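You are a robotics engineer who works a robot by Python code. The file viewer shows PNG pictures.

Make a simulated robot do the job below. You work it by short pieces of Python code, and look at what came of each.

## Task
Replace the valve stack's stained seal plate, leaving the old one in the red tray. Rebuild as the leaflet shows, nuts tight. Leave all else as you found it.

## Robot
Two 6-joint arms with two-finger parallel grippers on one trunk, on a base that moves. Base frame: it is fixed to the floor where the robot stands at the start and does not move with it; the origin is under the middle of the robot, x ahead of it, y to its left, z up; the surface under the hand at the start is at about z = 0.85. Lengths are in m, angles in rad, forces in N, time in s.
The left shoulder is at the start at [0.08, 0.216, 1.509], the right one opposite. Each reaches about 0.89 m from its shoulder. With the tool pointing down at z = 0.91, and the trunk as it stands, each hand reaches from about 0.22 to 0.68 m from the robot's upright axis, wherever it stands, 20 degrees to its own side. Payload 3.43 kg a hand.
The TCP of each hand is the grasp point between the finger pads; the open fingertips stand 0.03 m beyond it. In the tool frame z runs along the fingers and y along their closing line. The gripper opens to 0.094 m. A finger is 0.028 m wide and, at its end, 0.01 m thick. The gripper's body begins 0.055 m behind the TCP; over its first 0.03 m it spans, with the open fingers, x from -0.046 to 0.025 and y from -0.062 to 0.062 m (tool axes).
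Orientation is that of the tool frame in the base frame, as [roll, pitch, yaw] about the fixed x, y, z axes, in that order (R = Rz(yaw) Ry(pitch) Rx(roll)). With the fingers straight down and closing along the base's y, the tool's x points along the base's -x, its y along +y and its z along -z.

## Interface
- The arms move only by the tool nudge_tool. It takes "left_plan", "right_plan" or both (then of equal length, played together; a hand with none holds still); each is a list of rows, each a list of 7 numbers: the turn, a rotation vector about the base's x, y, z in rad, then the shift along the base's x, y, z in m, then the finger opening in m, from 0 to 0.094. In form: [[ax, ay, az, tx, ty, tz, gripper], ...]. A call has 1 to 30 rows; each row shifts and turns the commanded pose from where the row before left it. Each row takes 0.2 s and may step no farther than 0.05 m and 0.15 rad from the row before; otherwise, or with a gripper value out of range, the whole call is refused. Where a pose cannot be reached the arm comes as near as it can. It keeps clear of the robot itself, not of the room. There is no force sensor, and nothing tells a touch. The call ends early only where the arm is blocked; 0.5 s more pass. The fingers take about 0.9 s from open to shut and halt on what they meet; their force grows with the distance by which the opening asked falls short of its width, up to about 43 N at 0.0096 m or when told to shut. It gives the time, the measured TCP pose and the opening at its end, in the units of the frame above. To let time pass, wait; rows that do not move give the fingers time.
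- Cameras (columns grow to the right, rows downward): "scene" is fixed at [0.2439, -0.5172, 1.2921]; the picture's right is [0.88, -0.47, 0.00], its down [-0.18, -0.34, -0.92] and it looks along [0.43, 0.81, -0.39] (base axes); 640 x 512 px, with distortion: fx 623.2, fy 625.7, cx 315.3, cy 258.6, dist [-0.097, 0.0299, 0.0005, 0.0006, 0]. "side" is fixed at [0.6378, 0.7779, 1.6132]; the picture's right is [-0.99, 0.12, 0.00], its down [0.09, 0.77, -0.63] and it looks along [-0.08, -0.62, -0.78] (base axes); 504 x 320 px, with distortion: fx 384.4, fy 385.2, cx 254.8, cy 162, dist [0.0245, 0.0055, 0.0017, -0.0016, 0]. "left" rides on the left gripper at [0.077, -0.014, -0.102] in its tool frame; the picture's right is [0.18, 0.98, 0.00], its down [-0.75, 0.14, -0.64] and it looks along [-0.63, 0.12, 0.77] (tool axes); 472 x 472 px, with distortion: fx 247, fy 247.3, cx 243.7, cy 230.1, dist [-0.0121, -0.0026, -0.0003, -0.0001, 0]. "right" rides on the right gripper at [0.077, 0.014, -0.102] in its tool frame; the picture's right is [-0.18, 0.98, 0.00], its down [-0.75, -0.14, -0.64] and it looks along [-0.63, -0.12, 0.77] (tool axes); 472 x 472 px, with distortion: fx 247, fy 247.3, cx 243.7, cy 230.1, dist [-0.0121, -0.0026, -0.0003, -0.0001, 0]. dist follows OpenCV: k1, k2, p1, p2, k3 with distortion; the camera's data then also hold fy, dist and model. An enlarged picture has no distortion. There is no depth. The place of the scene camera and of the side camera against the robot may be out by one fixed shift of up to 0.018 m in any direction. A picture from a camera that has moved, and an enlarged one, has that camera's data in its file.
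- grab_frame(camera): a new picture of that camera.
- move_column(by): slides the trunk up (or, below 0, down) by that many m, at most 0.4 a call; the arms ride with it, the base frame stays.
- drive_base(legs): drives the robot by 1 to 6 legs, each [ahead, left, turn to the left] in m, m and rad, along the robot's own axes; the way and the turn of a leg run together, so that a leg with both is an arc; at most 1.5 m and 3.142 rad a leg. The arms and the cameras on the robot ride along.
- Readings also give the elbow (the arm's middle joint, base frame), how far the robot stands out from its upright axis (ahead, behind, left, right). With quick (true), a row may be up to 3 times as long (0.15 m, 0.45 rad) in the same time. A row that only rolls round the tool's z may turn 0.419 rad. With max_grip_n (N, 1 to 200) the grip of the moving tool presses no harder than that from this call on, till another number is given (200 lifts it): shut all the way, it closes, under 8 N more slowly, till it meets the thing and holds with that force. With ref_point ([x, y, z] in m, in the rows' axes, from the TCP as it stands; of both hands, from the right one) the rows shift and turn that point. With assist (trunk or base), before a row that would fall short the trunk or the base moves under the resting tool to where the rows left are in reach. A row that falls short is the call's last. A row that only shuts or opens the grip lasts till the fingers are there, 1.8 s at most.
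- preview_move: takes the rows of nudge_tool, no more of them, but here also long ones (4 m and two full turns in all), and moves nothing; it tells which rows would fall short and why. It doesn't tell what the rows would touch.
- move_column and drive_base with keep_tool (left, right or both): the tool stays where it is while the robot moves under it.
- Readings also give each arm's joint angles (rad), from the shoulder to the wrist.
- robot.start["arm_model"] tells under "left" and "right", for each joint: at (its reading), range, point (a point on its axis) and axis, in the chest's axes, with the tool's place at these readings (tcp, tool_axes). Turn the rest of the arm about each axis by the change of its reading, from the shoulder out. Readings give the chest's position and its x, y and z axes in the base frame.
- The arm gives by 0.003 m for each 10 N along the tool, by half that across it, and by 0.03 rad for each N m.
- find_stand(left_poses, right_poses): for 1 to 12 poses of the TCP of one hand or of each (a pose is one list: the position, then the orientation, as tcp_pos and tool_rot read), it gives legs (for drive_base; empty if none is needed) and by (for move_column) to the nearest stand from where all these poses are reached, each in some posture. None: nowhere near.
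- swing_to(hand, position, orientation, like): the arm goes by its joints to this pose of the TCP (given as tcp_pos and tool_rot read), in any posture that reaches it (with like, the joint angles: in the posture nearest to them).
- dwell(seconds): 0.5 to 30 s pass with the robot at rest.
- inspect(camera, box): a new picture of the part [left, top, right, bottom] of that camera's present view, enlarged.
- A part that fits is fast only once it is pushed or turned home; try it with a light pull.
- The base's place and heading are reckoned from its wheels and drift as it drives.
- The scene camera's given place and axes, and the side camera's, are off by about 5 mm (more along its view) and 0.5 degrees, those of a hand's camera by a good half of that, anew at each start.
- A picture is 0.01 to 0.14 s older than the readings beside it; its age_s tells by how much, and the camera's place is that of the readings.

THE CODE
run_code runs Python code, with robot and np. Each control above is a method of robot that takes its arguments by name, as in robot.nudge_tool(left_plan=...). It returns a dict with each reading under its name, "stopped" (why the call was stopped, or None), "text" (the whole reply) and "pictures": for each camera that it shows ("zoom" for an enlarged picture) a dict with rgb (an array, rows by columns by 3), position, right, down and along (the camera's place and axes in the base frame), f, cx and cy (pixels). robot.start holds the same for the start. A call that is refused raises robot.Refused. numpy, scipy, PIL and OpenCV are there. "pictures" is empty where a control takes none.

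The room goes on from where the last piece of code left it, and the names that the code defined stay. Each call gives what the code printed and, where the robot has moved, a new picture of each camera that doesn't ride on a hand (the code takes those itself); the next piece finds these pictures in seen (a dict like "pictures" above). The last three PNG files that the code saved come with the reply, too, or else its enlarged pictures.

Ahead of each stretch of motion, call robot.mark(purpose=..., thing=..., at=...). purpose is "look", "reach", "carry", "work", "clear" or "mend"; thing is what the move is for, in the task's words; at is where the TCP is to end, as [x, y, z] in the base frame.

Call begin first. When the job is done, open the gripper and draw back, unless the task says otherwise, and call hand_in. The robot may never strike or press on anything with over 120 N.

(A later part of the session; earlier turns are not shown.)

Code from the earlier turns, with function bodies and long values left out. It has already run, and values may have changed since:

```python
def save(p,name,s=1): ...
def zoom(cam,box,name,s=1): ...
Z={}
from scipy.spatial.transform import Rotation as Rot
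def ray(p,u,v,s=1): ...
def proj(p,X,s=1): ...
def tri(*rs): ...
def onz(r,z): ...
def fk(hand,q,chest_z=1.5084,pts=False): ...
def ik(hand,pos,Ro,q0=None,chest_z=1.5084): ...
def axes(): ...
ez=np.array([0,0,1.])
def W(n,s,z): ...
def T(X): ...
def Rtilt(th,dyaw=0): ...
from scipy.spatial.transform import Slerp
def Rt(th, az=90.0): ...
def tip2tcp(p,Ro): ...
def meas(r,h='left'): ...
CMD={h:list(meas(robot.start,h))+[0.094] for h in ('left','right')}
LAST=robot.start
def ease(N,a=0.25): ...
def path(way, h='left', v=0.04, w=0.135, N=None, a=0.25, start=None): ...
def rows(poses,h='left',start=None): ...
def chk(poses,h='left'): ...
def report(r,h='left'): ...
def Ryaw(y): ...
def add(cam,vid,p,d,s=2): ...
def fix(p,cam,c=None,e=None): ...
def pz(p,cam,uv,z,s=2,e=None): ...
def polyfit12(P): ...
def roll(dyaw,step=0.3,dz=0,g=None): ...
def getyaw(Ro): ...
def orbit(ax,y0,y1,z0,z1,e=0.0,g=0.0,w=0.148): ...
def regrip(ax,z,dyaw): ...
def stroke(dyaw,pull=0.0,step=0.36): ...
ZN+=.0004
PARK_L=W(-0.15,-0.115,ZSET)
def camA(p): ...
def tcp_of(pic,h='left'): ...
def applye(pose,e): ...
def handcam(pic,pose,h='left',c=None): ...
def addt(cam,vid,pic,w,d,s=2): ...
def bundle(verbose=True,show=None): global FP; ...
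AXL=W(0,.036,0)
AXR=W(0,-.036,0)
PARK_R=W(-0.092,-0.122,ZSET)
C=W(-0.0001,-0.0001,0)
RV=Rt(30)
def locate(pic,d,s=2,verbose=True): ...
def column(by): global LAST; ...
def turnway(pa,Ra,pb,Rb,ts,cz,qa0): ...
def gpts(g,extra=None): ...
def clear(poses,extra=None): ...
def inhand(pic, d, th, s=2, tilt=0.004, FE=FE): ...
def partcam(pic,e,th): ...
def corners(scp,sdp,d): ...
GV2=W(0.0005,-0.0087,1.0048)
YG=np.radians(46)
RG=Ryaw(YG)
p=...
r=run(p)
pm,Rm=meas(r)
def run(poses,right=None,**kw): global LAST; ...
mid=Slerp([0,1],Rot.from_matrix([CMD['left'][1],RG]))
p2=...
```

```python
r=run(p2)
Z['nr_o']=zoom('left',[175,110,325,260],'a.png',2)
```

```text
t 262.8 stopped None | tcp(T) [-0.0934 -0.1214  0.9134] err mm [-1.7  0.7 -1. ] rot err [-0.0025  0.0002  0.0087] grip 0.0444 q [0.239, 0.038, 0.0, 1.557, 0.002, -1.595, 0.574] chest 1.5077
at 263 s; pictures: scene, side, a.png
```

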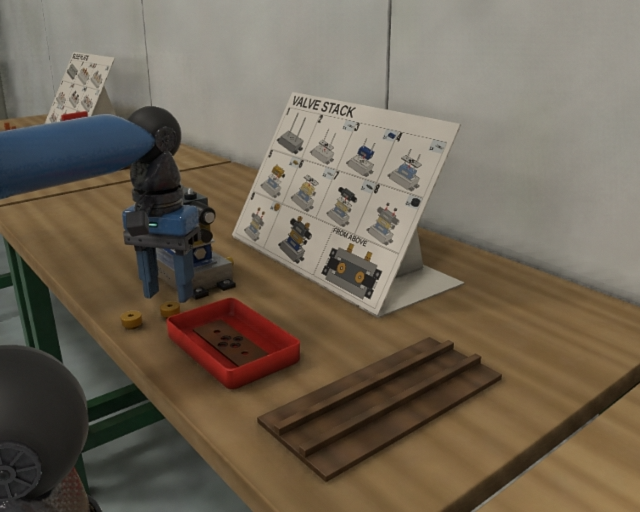

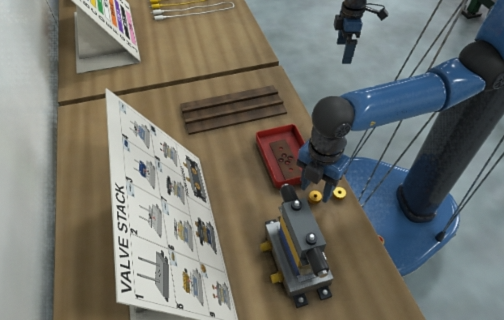

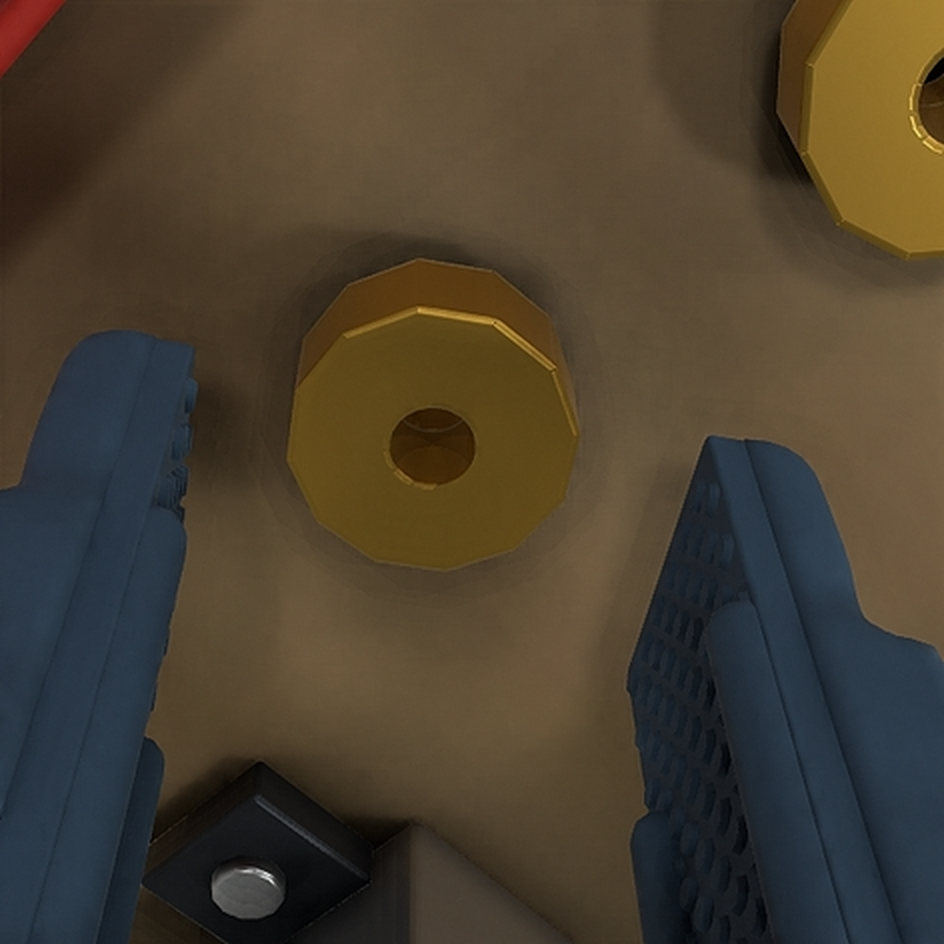

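```python
def nut_in_tool(pic,uv,ztool,s=2):
    o,d=ray(handcam(pic,(np.zeros(3),np.eye(3))),*uv,s);return o+d*(ztool-o[2])/d[2]
ref=nut_in_tool(Z['park1lb'],(421,421),0.0146);print('ref (centred nut)',ref*1e3,nut_in_tool(Z['n4o'],(420,271),0.0146)*1e3)
zt=r['left_tcp_pos'][2]-0.8679
o=nut_in_tool(Z['nr_o'],(433,447),zt);print(zt,o*1e3)
d=CMD['left'][1]@np.r_[o[:2],0];print('shift',(T(C+d))*1e3)
NG=CMD['left'][0]+d;NG[2]=PARK_R[2]+0.0005
r=run(path([(NG,RG,.039)],v=0.01,a=0.3))
Z['nr_o2']=zoom('left',[185,150,315,280],'a.png',2)
```

```text
ref (centred nut) [-0.4965  0.1575 14.6   ] [-0.0998  0.0078 14.6   ]
0.045499999999999985 [-0.6892  0.6317 45.5   ]
shift [ 0.1923  0.9149 -0.    ]
t 264.3 stopped None | tcp(T) [-0.0906 -0.1214  0.8824] err mm [ 0.8 -0.2 -0.5] rot err [-0.004   0.0016  0.0087] grip 0.0393 q [0.241, 0.052, 0.0, 1.442, 0.002, -1.496, 0.572] chest 1.5077
at 264 s; pictures: scene, side, a.png
```

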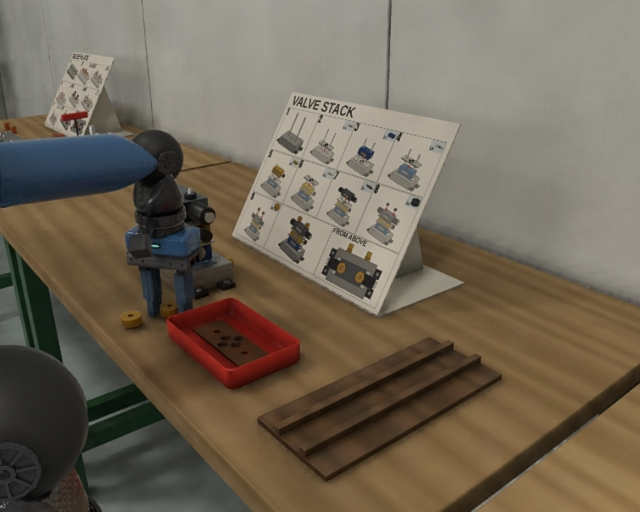

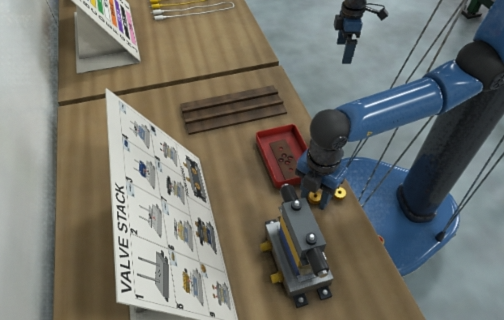

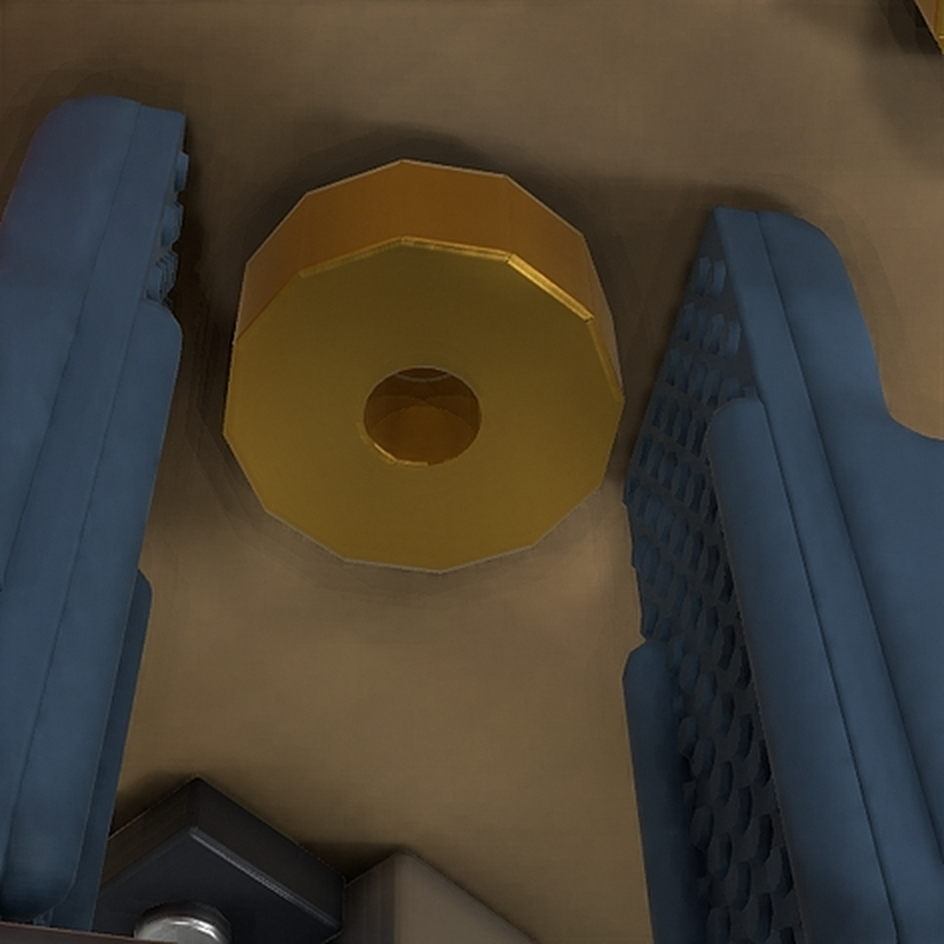

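```python
# the early end re-based the commanded pose on the reached one: bring my record in line
CMD['left'][0]=CMD['left'][0]-ez*.0012;CMD['left'][1]=Rot.from_euler('z',.008).as_matrix()@CMD['left'][1]
p0,Ro,_=CMD['left']
r=run([(p0,Ro,0)])
assert 0.025<r['left_grip_width']<0.031
robot.mark(purpose='carry',thing='right nut',at=list(map(float,np.r_[AXR[:2],1.038])))
YE=np.radians(190);Yg=getyaw(Ro)
p=path([(p0+ez*.025,Ro,0,1.5),(W(-0.095,-0.11,0.975),Ryaw(Yg+0.7),0),(W(-0.05,-0.058,1.046),Ryaw(YE-0.7),0),(np.r_[AXR[:2],1.055],Ryaw(YE-.05),0),(np.r_[AXR[:2],1.047],Ryaw(YE),0,5)],a=0.15)
chk(p);clear(p);r=run(p)
Z['nri_l']=zoom('left',[185,130,315,280],'a.png',2)
Z['nri_sc']=zoom('scene',[135,150,225,222],'b.png',2)
Z['nri_sd']=zoom('side',[270,170,340,240],'c.png',2)
```

```text
t 265.0 stopped None | tcp(T) [-0.0906 -0.1215  0.8819] err mm [ 0.8 -0.3  0.2] rot err [-0.004   0.0016  0.0007] grip 0.0278 q [0.241, 0.052, 0.0, 1.44, 0.002, -1.496, 0.572] chest 1.5077
left 25 rows; worst 0.0 at 0 min [ 0.24  0.03  0.    1.46  0.   -1.97  0.57] max [ 0.41  0.36  0.    1.82  0.   -1.51  2.91]
lowest [0.856 0.867 0.881 0.897 0.911 0.923 0.934 0.944 0.955 0.966 0.976 0.986 0.995 1.003 1.01  1.015 1.018 1.02  1.023 1.024 1.025 1.024 1.02  1.018
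 1.017]
leaflet 0.17 studs [0.078 0.078 0.079 0.08  0.076 0.074 0.074 0.076 0.071 0.068 0.067 0.059 0.051 0.043 0.031 0.021 0.015 0.014 0.017 0.026 0.031 0.03  0.029 0.028
 0.028]
t 270.3 stopped None | tcp(T) [ 0.0003 -0.0359  1.0464] err mm [ 0.1  0.  -0.6] rot err [-0.0014  0.0058 -0.0005] grip 0.0278 q [0.408, 0.358, 0.0, 1.552, -0.002, -1.913, 2.906] chest 1.5077
at 270 s; pictures: scene, side, a.png, b.png, c.png
```

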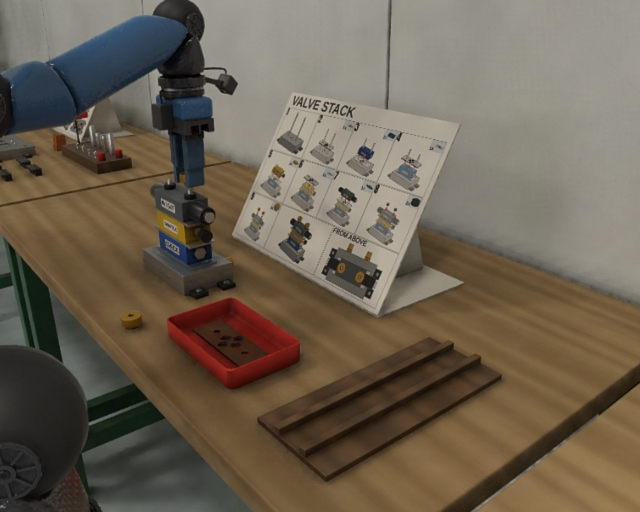

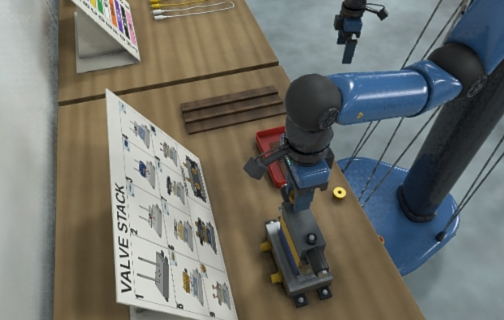

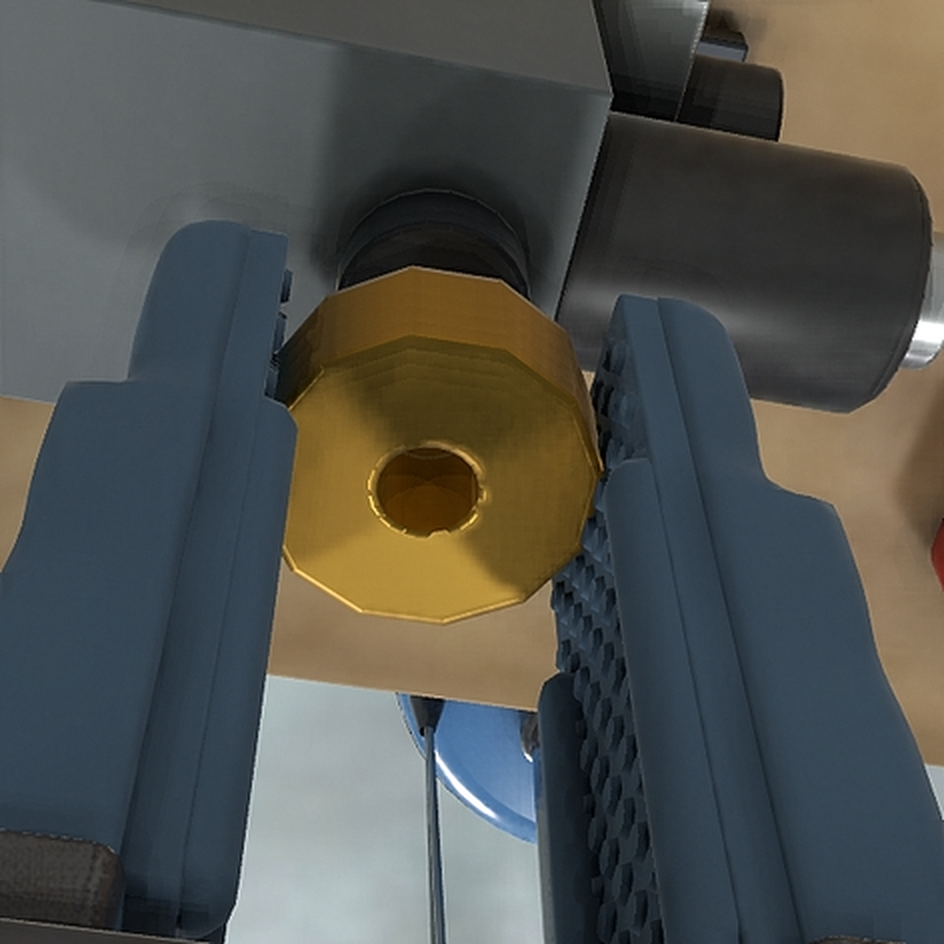

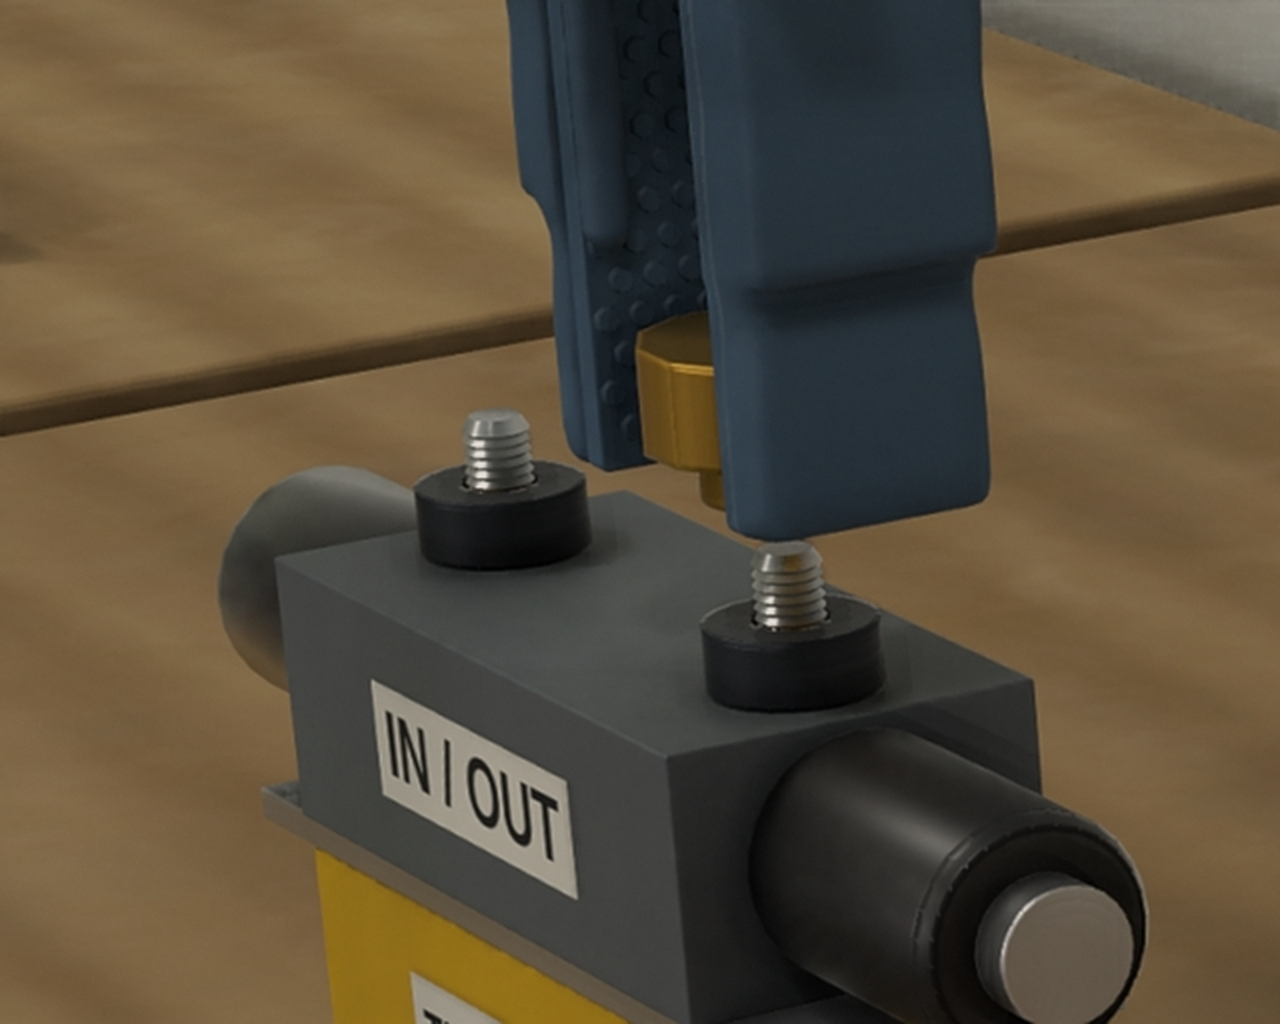

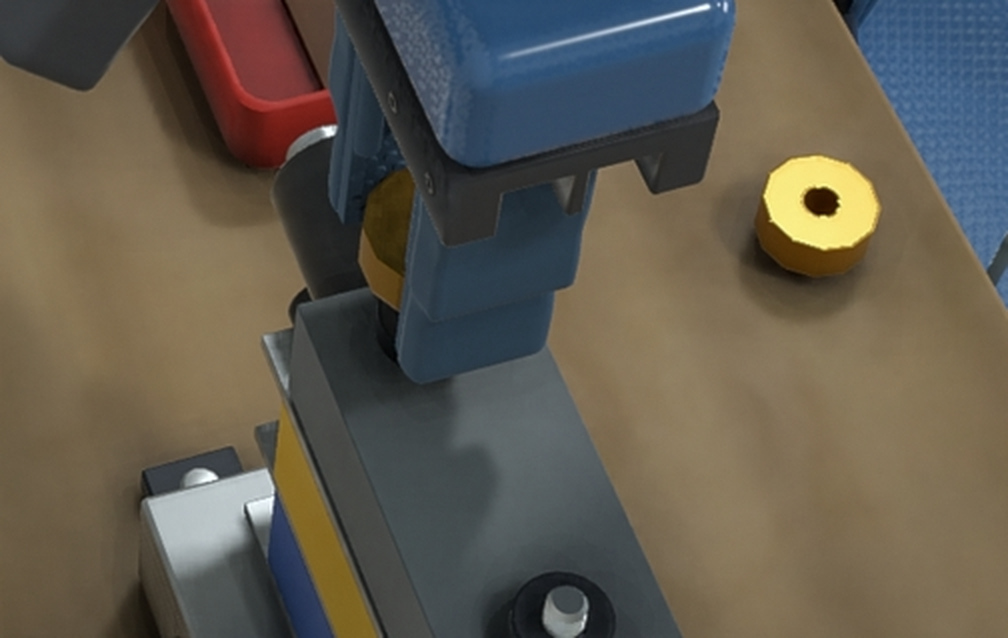

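```python
print(CMD['left'][0], np.degrees(getyaw(CMD['left'][1])), CMD['left'][2], AXR, AXL, ZN, PARK_L)
print(LAST['text'])
z=zoom('scene',[135,150,225,222],'a.png',2)
z2=zoom('left',[185,150,315,280],'b.png',2)
```

```text
[0.5134 0.404  1.047 ] -170.0 0.0 [0.5134 0.404  0.    ] [0.5003 0.4748 0.    ] 1.0333999999999999 [0.381  0.2997 0.8824]
clock: 270.3
left_tcp_pos: [0.5135, 0.404, 1.0464]
left_tool_rot: [-3.142, 0.006, 0.174]
left_grip_width: 0.0278
left_joint angles: [0.408, 0.358, 0.0, 1.552, -0.002, -1.913, 2.906]
left_elbow: [0.2282, 0.2779, 1.1833]
right_tcp_pos: [0.2268, -0.2319, 0.8906]
right_tool_rot: [3.141, 0.0, 3.038]
right_grip_width: 0.0939
right_joint angles: [0.117, -0.557, 0.0, 1.972, 0.002, -1.415, -0.014]
right_elbow: [-0.0781, -0.197, 1.1797]
left joints allow a turn about the tool's z of: [5.76, 0.0]
trunk travel left (down, up): [-0.84, 0.0]
robot x, y, heading: [0.0014, 0.0006, 0.001]
stands out: [0.615, 0.332, 0.455, 0.304]
chest position: [-0.0005, 0.0007, 1.5077]
chest axes: [[1.0, 0.0, -0.0002], [0.0, 1.0, 0.0], [0.0002, 0.0, 1.0]]
at 270 s; pictures: a.png, b.png
```

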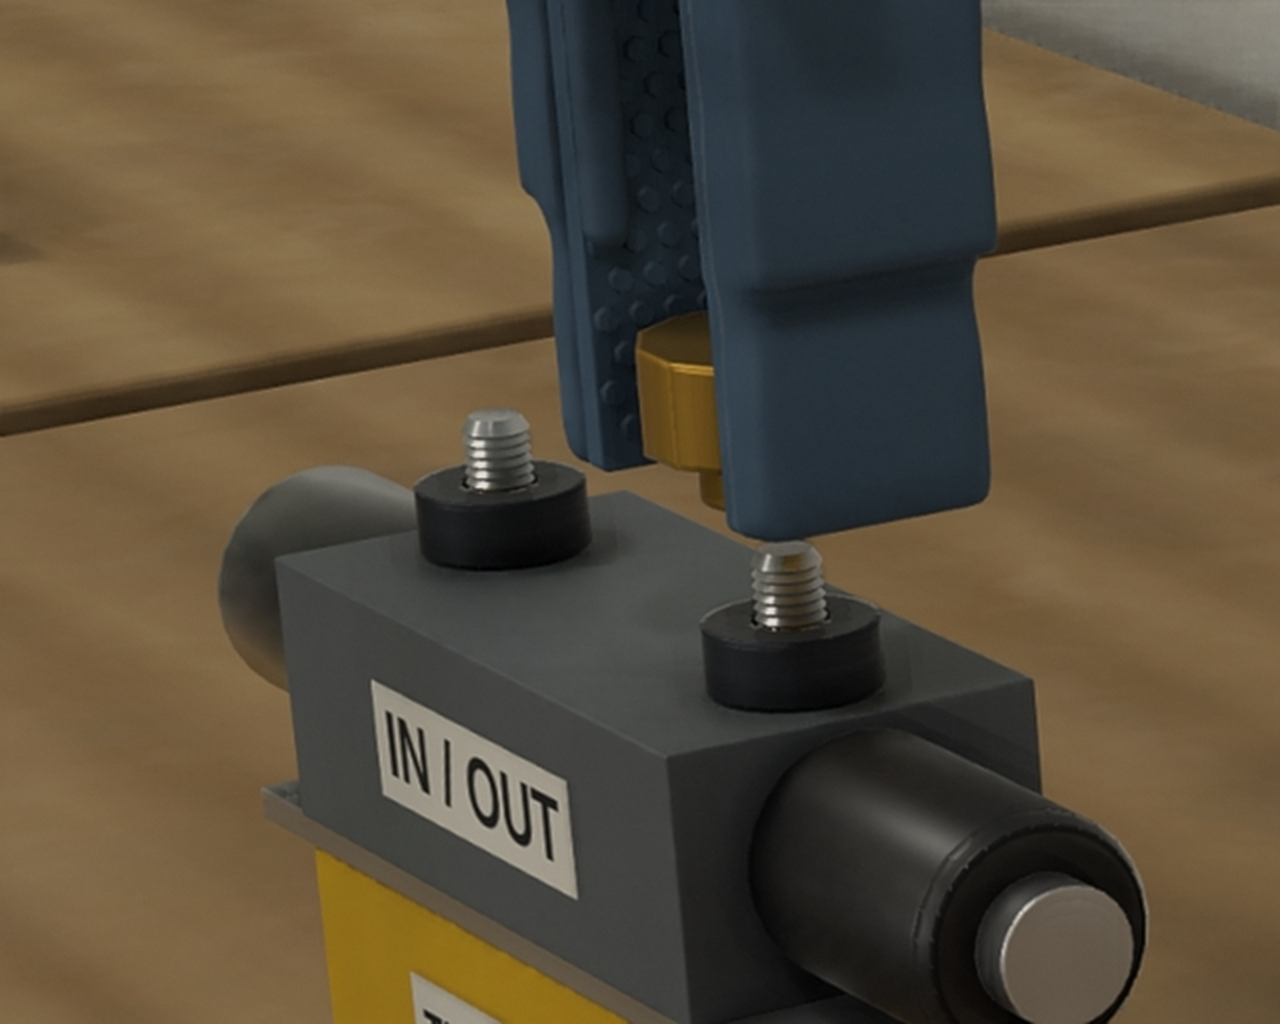

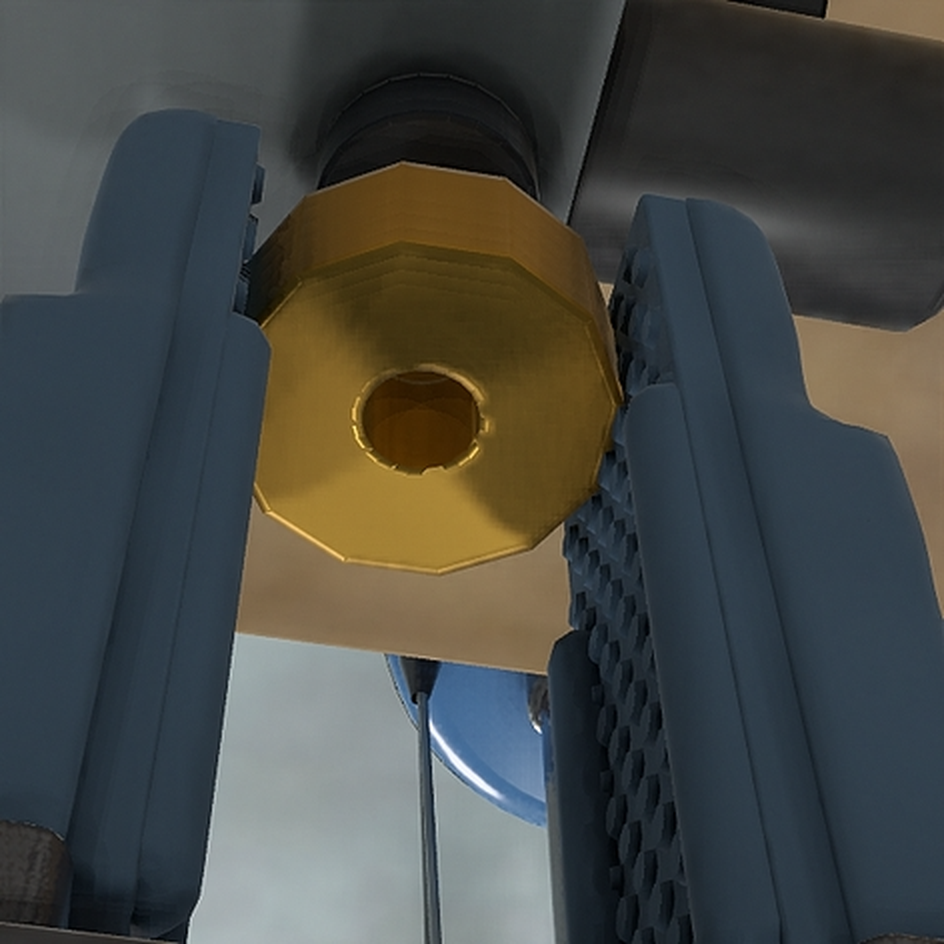

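```python
p=np.r_[AXR[:2],1.0378]
robot.mark(purpose='carry',thing='right nut',at=list(map(float,p)))
Ro=CMD['left'][1]
run(path([(p,Ro,0.0)],v=0.003))
z=zoom('scene',[135,150,225,222],'a.png',2)
z2=zoom('left',[185,150,315,280],'b.png',2)
```

```text
t 271.6 stopped None | tcp(T) [ 0.0002 -0.0361  1.0383] err mm [ 0.1 -0.2  0.5] rot err [-0.0014  0.0058 -0.0025] grip 0.0278 q [0.41, 0.351, 0.0, 1.531, -0.002, -1.887, 2.904] chest 1.5077
at 272 s; pictures: scene, side, a.png, b.png
```

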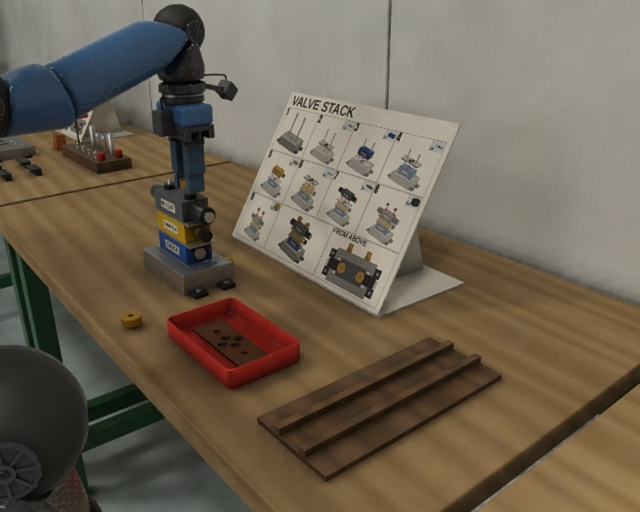

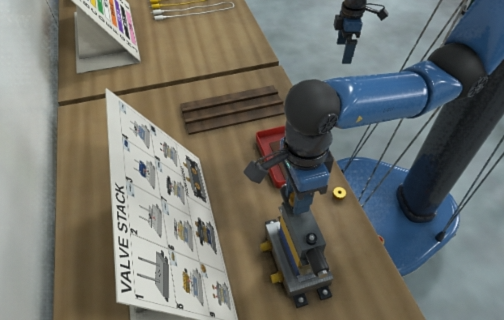

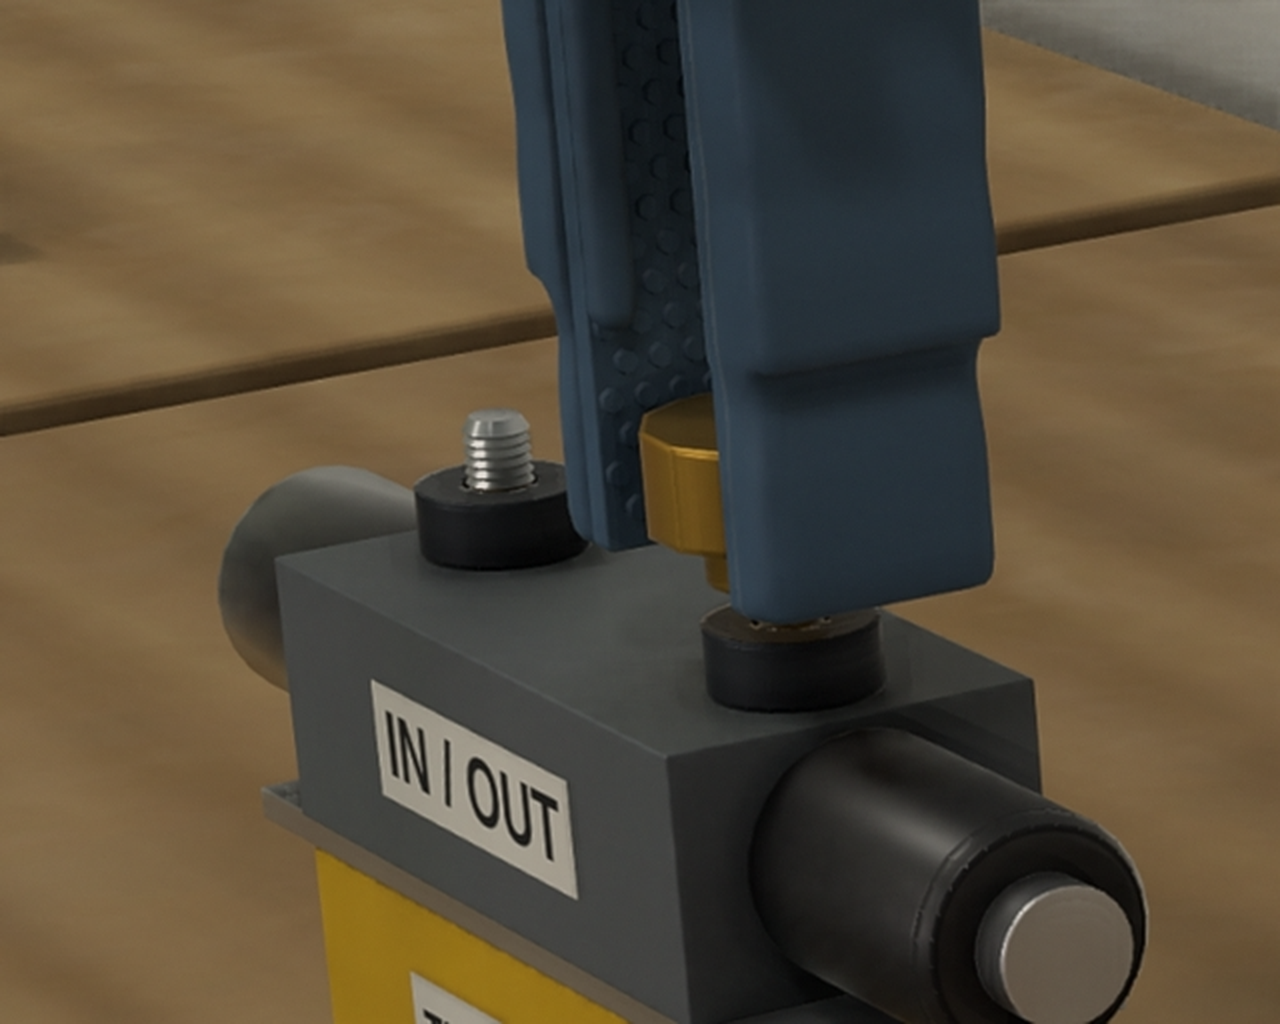

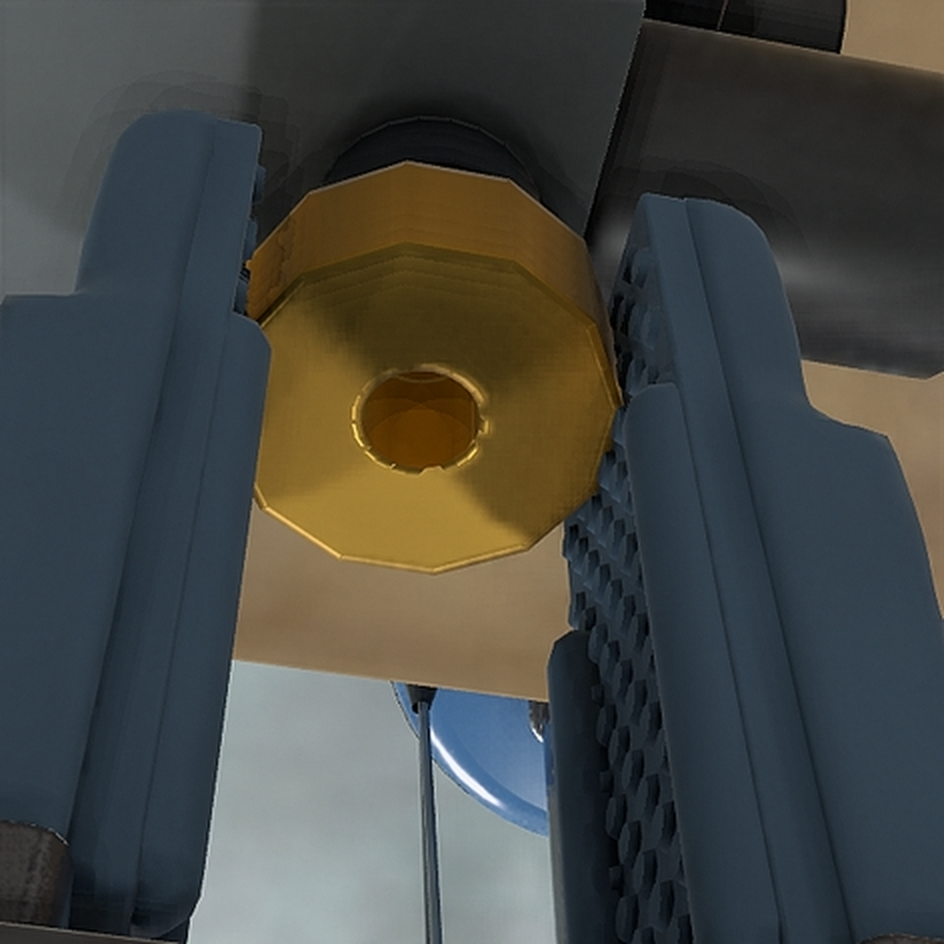

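```python
robot.mark(purpose='work',thing='right nut',at=[float(AXR[0]),float(AXR[1]),1.0358])
run(roll(np.radians(-330),0.33,dz=-0.002))
print(np.degrees(getyaw(CMD['left'][1])))
z=zoom('scene',[135,150,225,222],'a.png',2)
z2=zoom('left',[185,150,315,280],'b.png',2)
```

```text
t 276.2 stopped None | tcp(T) [ 0.0011 -0.0347  1.0355] err mm [ 0.9  1.2 -0.3] rot err [0.0012 0.001  0.0039] grip 0.0269 q [0.408, 0.347, 0.0, 1.536, -0.002, -1.881, -2.848] chest 1.5088
-139.99999999999997
at 276 s; pictures: scene, side, a.png, b.png
```

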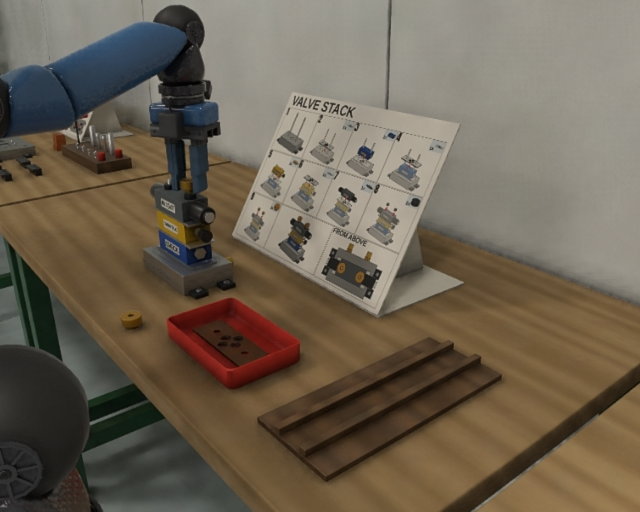

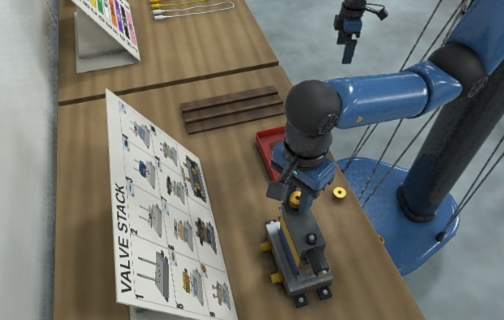

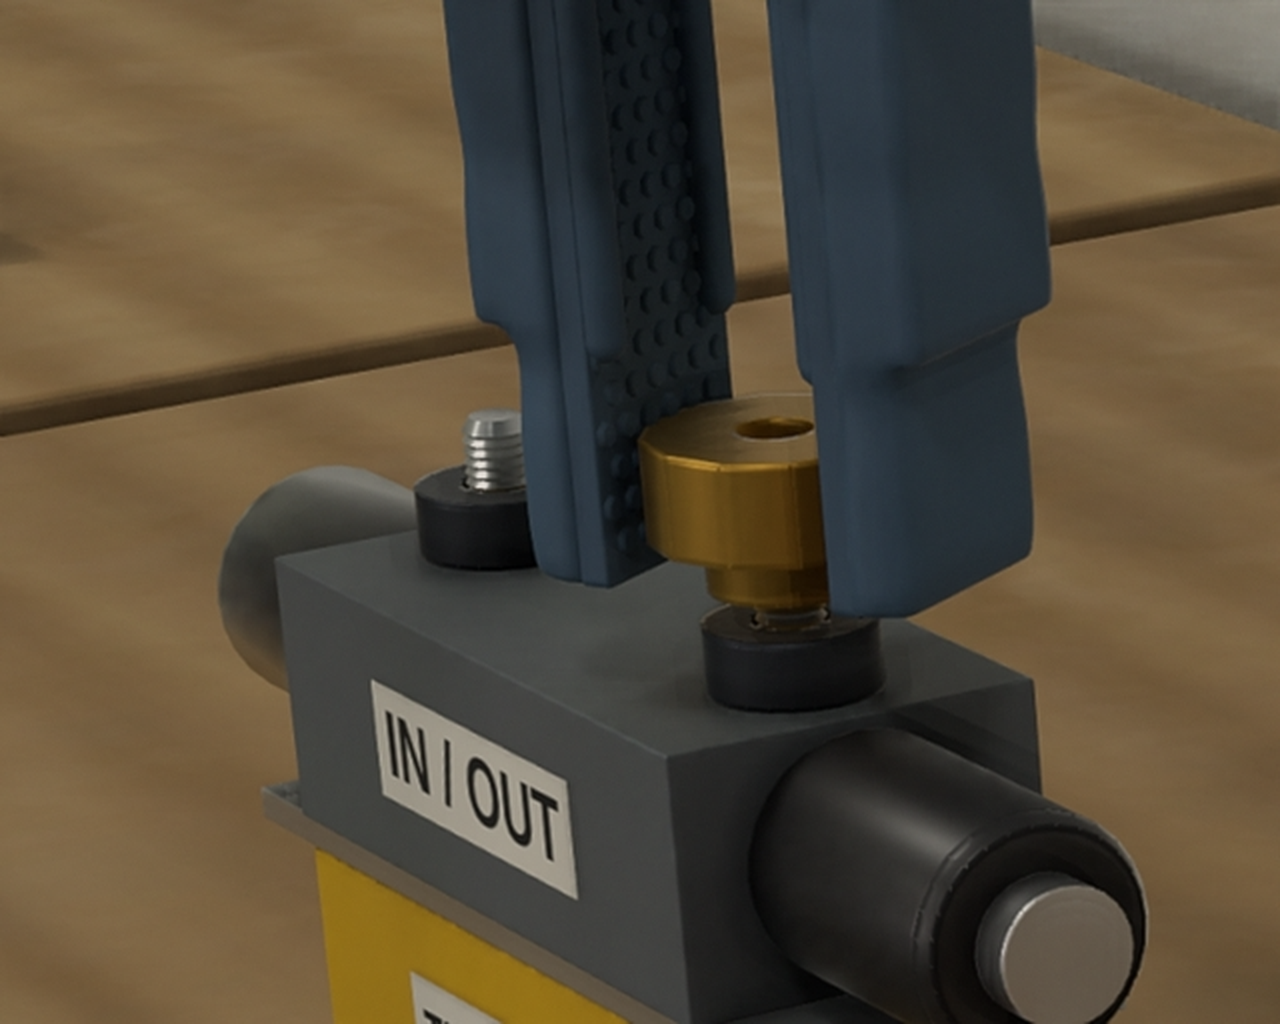

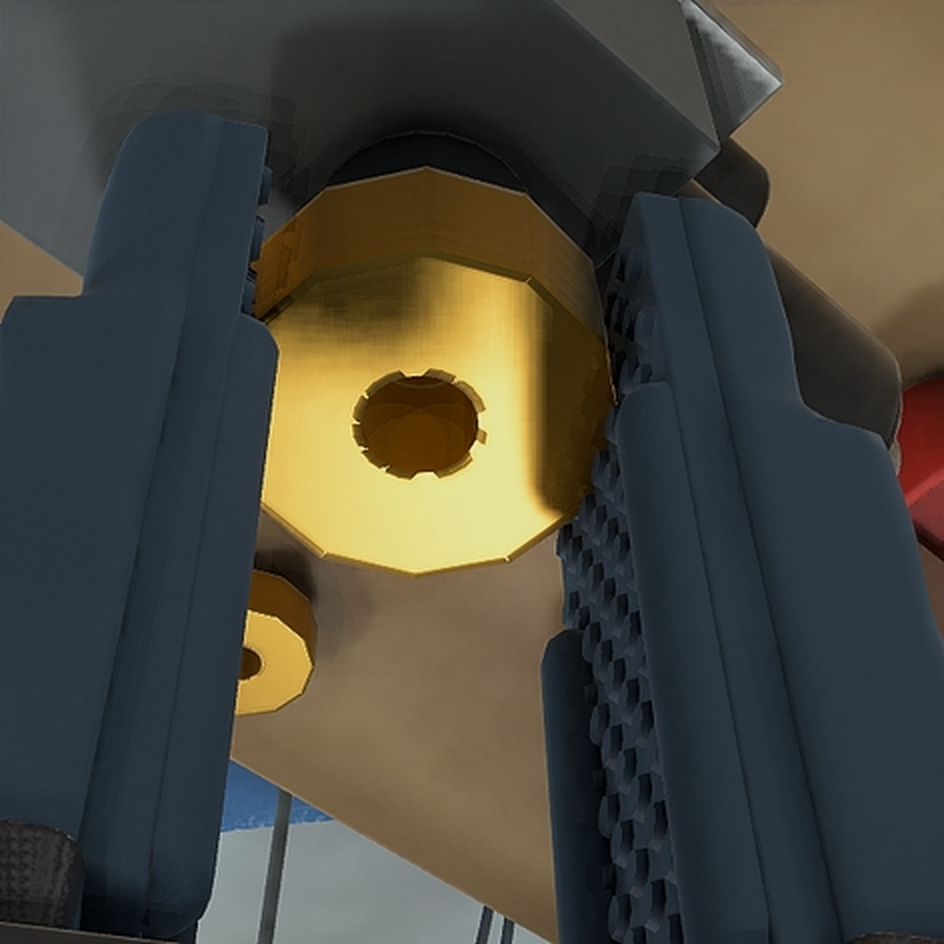

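```python
def strokedn(dyaw,dz=-0.00115,step=0.36):
    p,Ro,_=CMD['left'];ps=[(p,Ro,0.0)]+roll(dyaw,step,dz=dz,g=0.0)
    return run(ps)
robot.mark(purpose='work',thing='right nut',at=[float(AXR[0]),float(AXR[1]),1.0355])
regrip(AXR,1.0366,np.radians(330))
z=zoom('scene',[135,150,225,222],'a.png',2)
strokedn(np.radians(-330))
z=zoom('scene',[135,150,225,222],'b.png',2)
z2=zoom('left',[185,150,315,280],'c.png',2)
```

```text
t 281.2 stopped None | tcp(T) [ 0.0005 -0.035   1.0359] err mm [ 0.4  0.9 -0.7] rot err [-0.0024 -0.0014  0.0035] grip 0.0394 q [0.41, 0.346, 0.0, 1.536, 0.002, -1.881, 2.911] chest 1.5081
t 286.1 stopped None | tcp(T) [ 0.0007 -0.035   1.0355] err mm [0.6 0.9 0.1] rot err [ 0.0002 -0.0011  0.0039] grip 0.0284 q [0.41, 0.347, 0.0, 1.532, 0.002, -1.88, -2.85] chest 1.5081
at 286 s; pictures: scene, side, a.png, b.png, c.png
```

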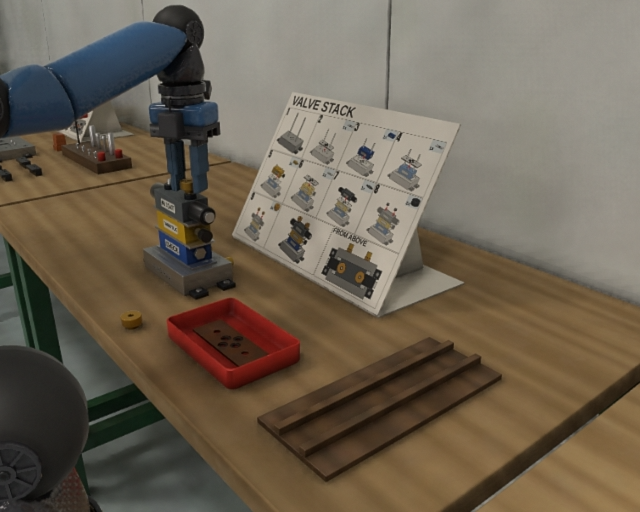

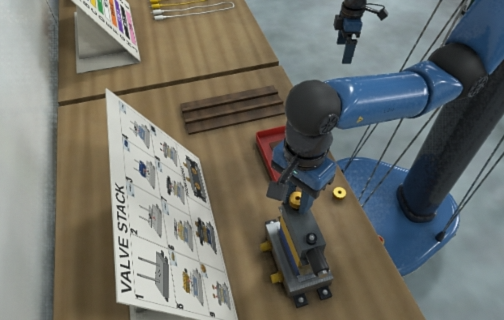

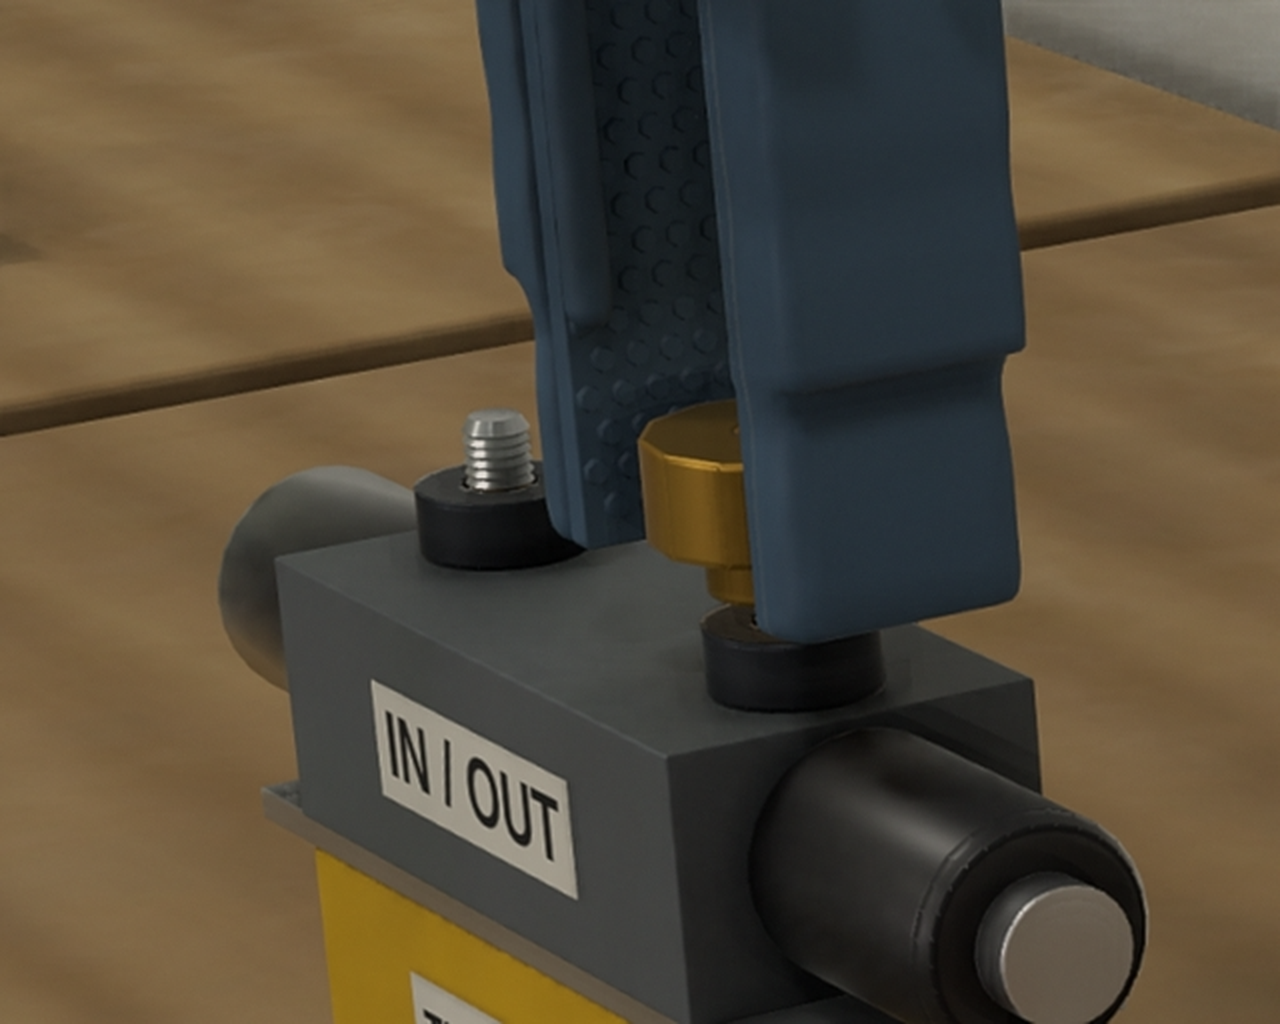

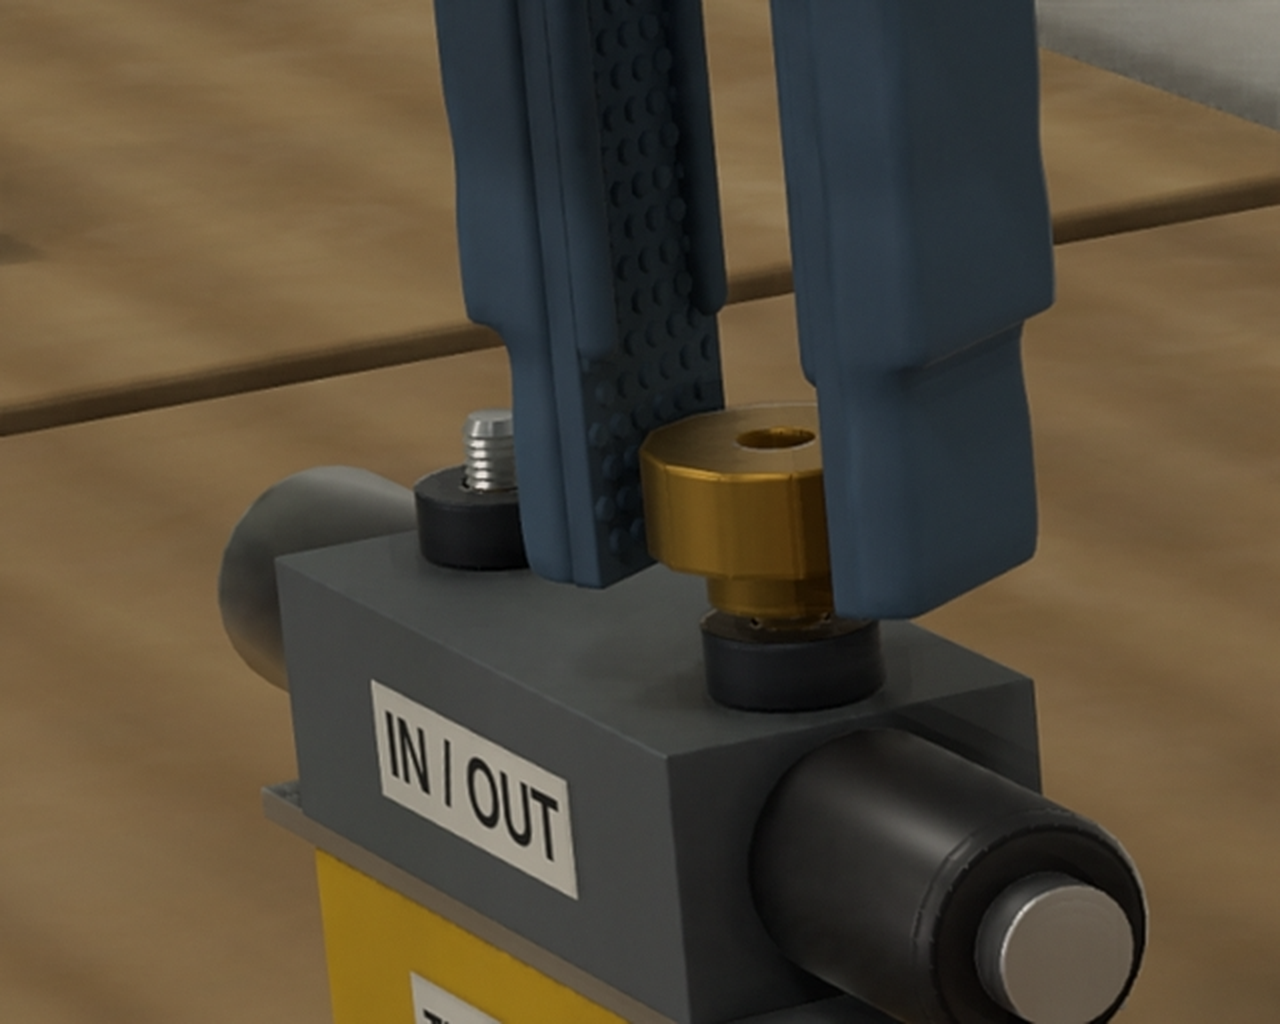

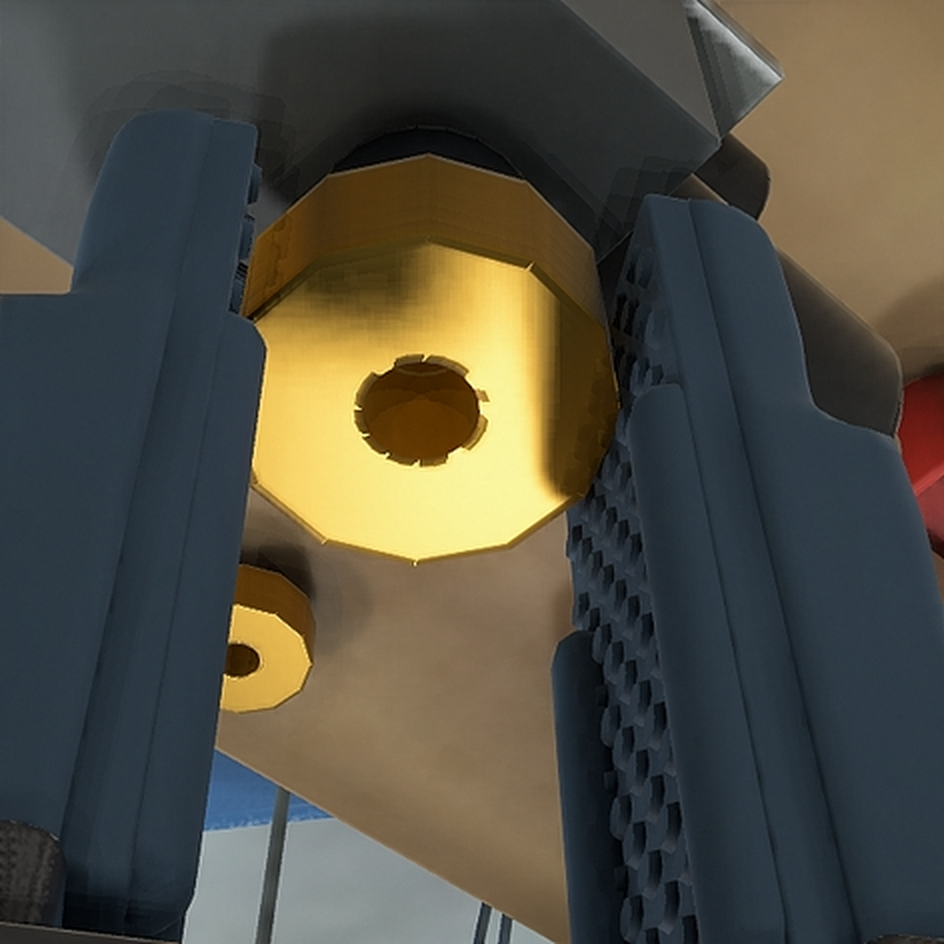

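```python
robot.mark(purpose='work',thing='right nut',at=[float(AXR[0]),float(AXR[1]),1.0343])
regrip(AXR,1.0354,np.radians(322))
strokedn(np.radians(-322))
z=zoom('scene',[135,150,225,222],'b.png',2)
z2=zoom('left',[185,150,315,280],'c.png',2)
```

```text
t 291.1 stopped None | tcp(T) [-0.0015 -0.0365  1.0358] err mm [-1.6 -0.6  0.4] rot err [-0.0025 -0.0031  0.0061] grip 0.0386 q [0.41, 0.346, 0.0, 1.532, 0.002, -1.878, 2.773] chest 1.5081
t 296.2 stopped None | tcp(T) [-0.0013 -0.0368  1.0354] err mm [-1.5 -0.9  1.1] rot err [ 0.0008 -0.0019 -0.0011] grip 0.0288 q [0.41, 0.346, 0.0, 1.531, 0.002, -1.874, -2.855] chest 1.5081
at 296 s; pictures: scene, side, b.png, c.png
```

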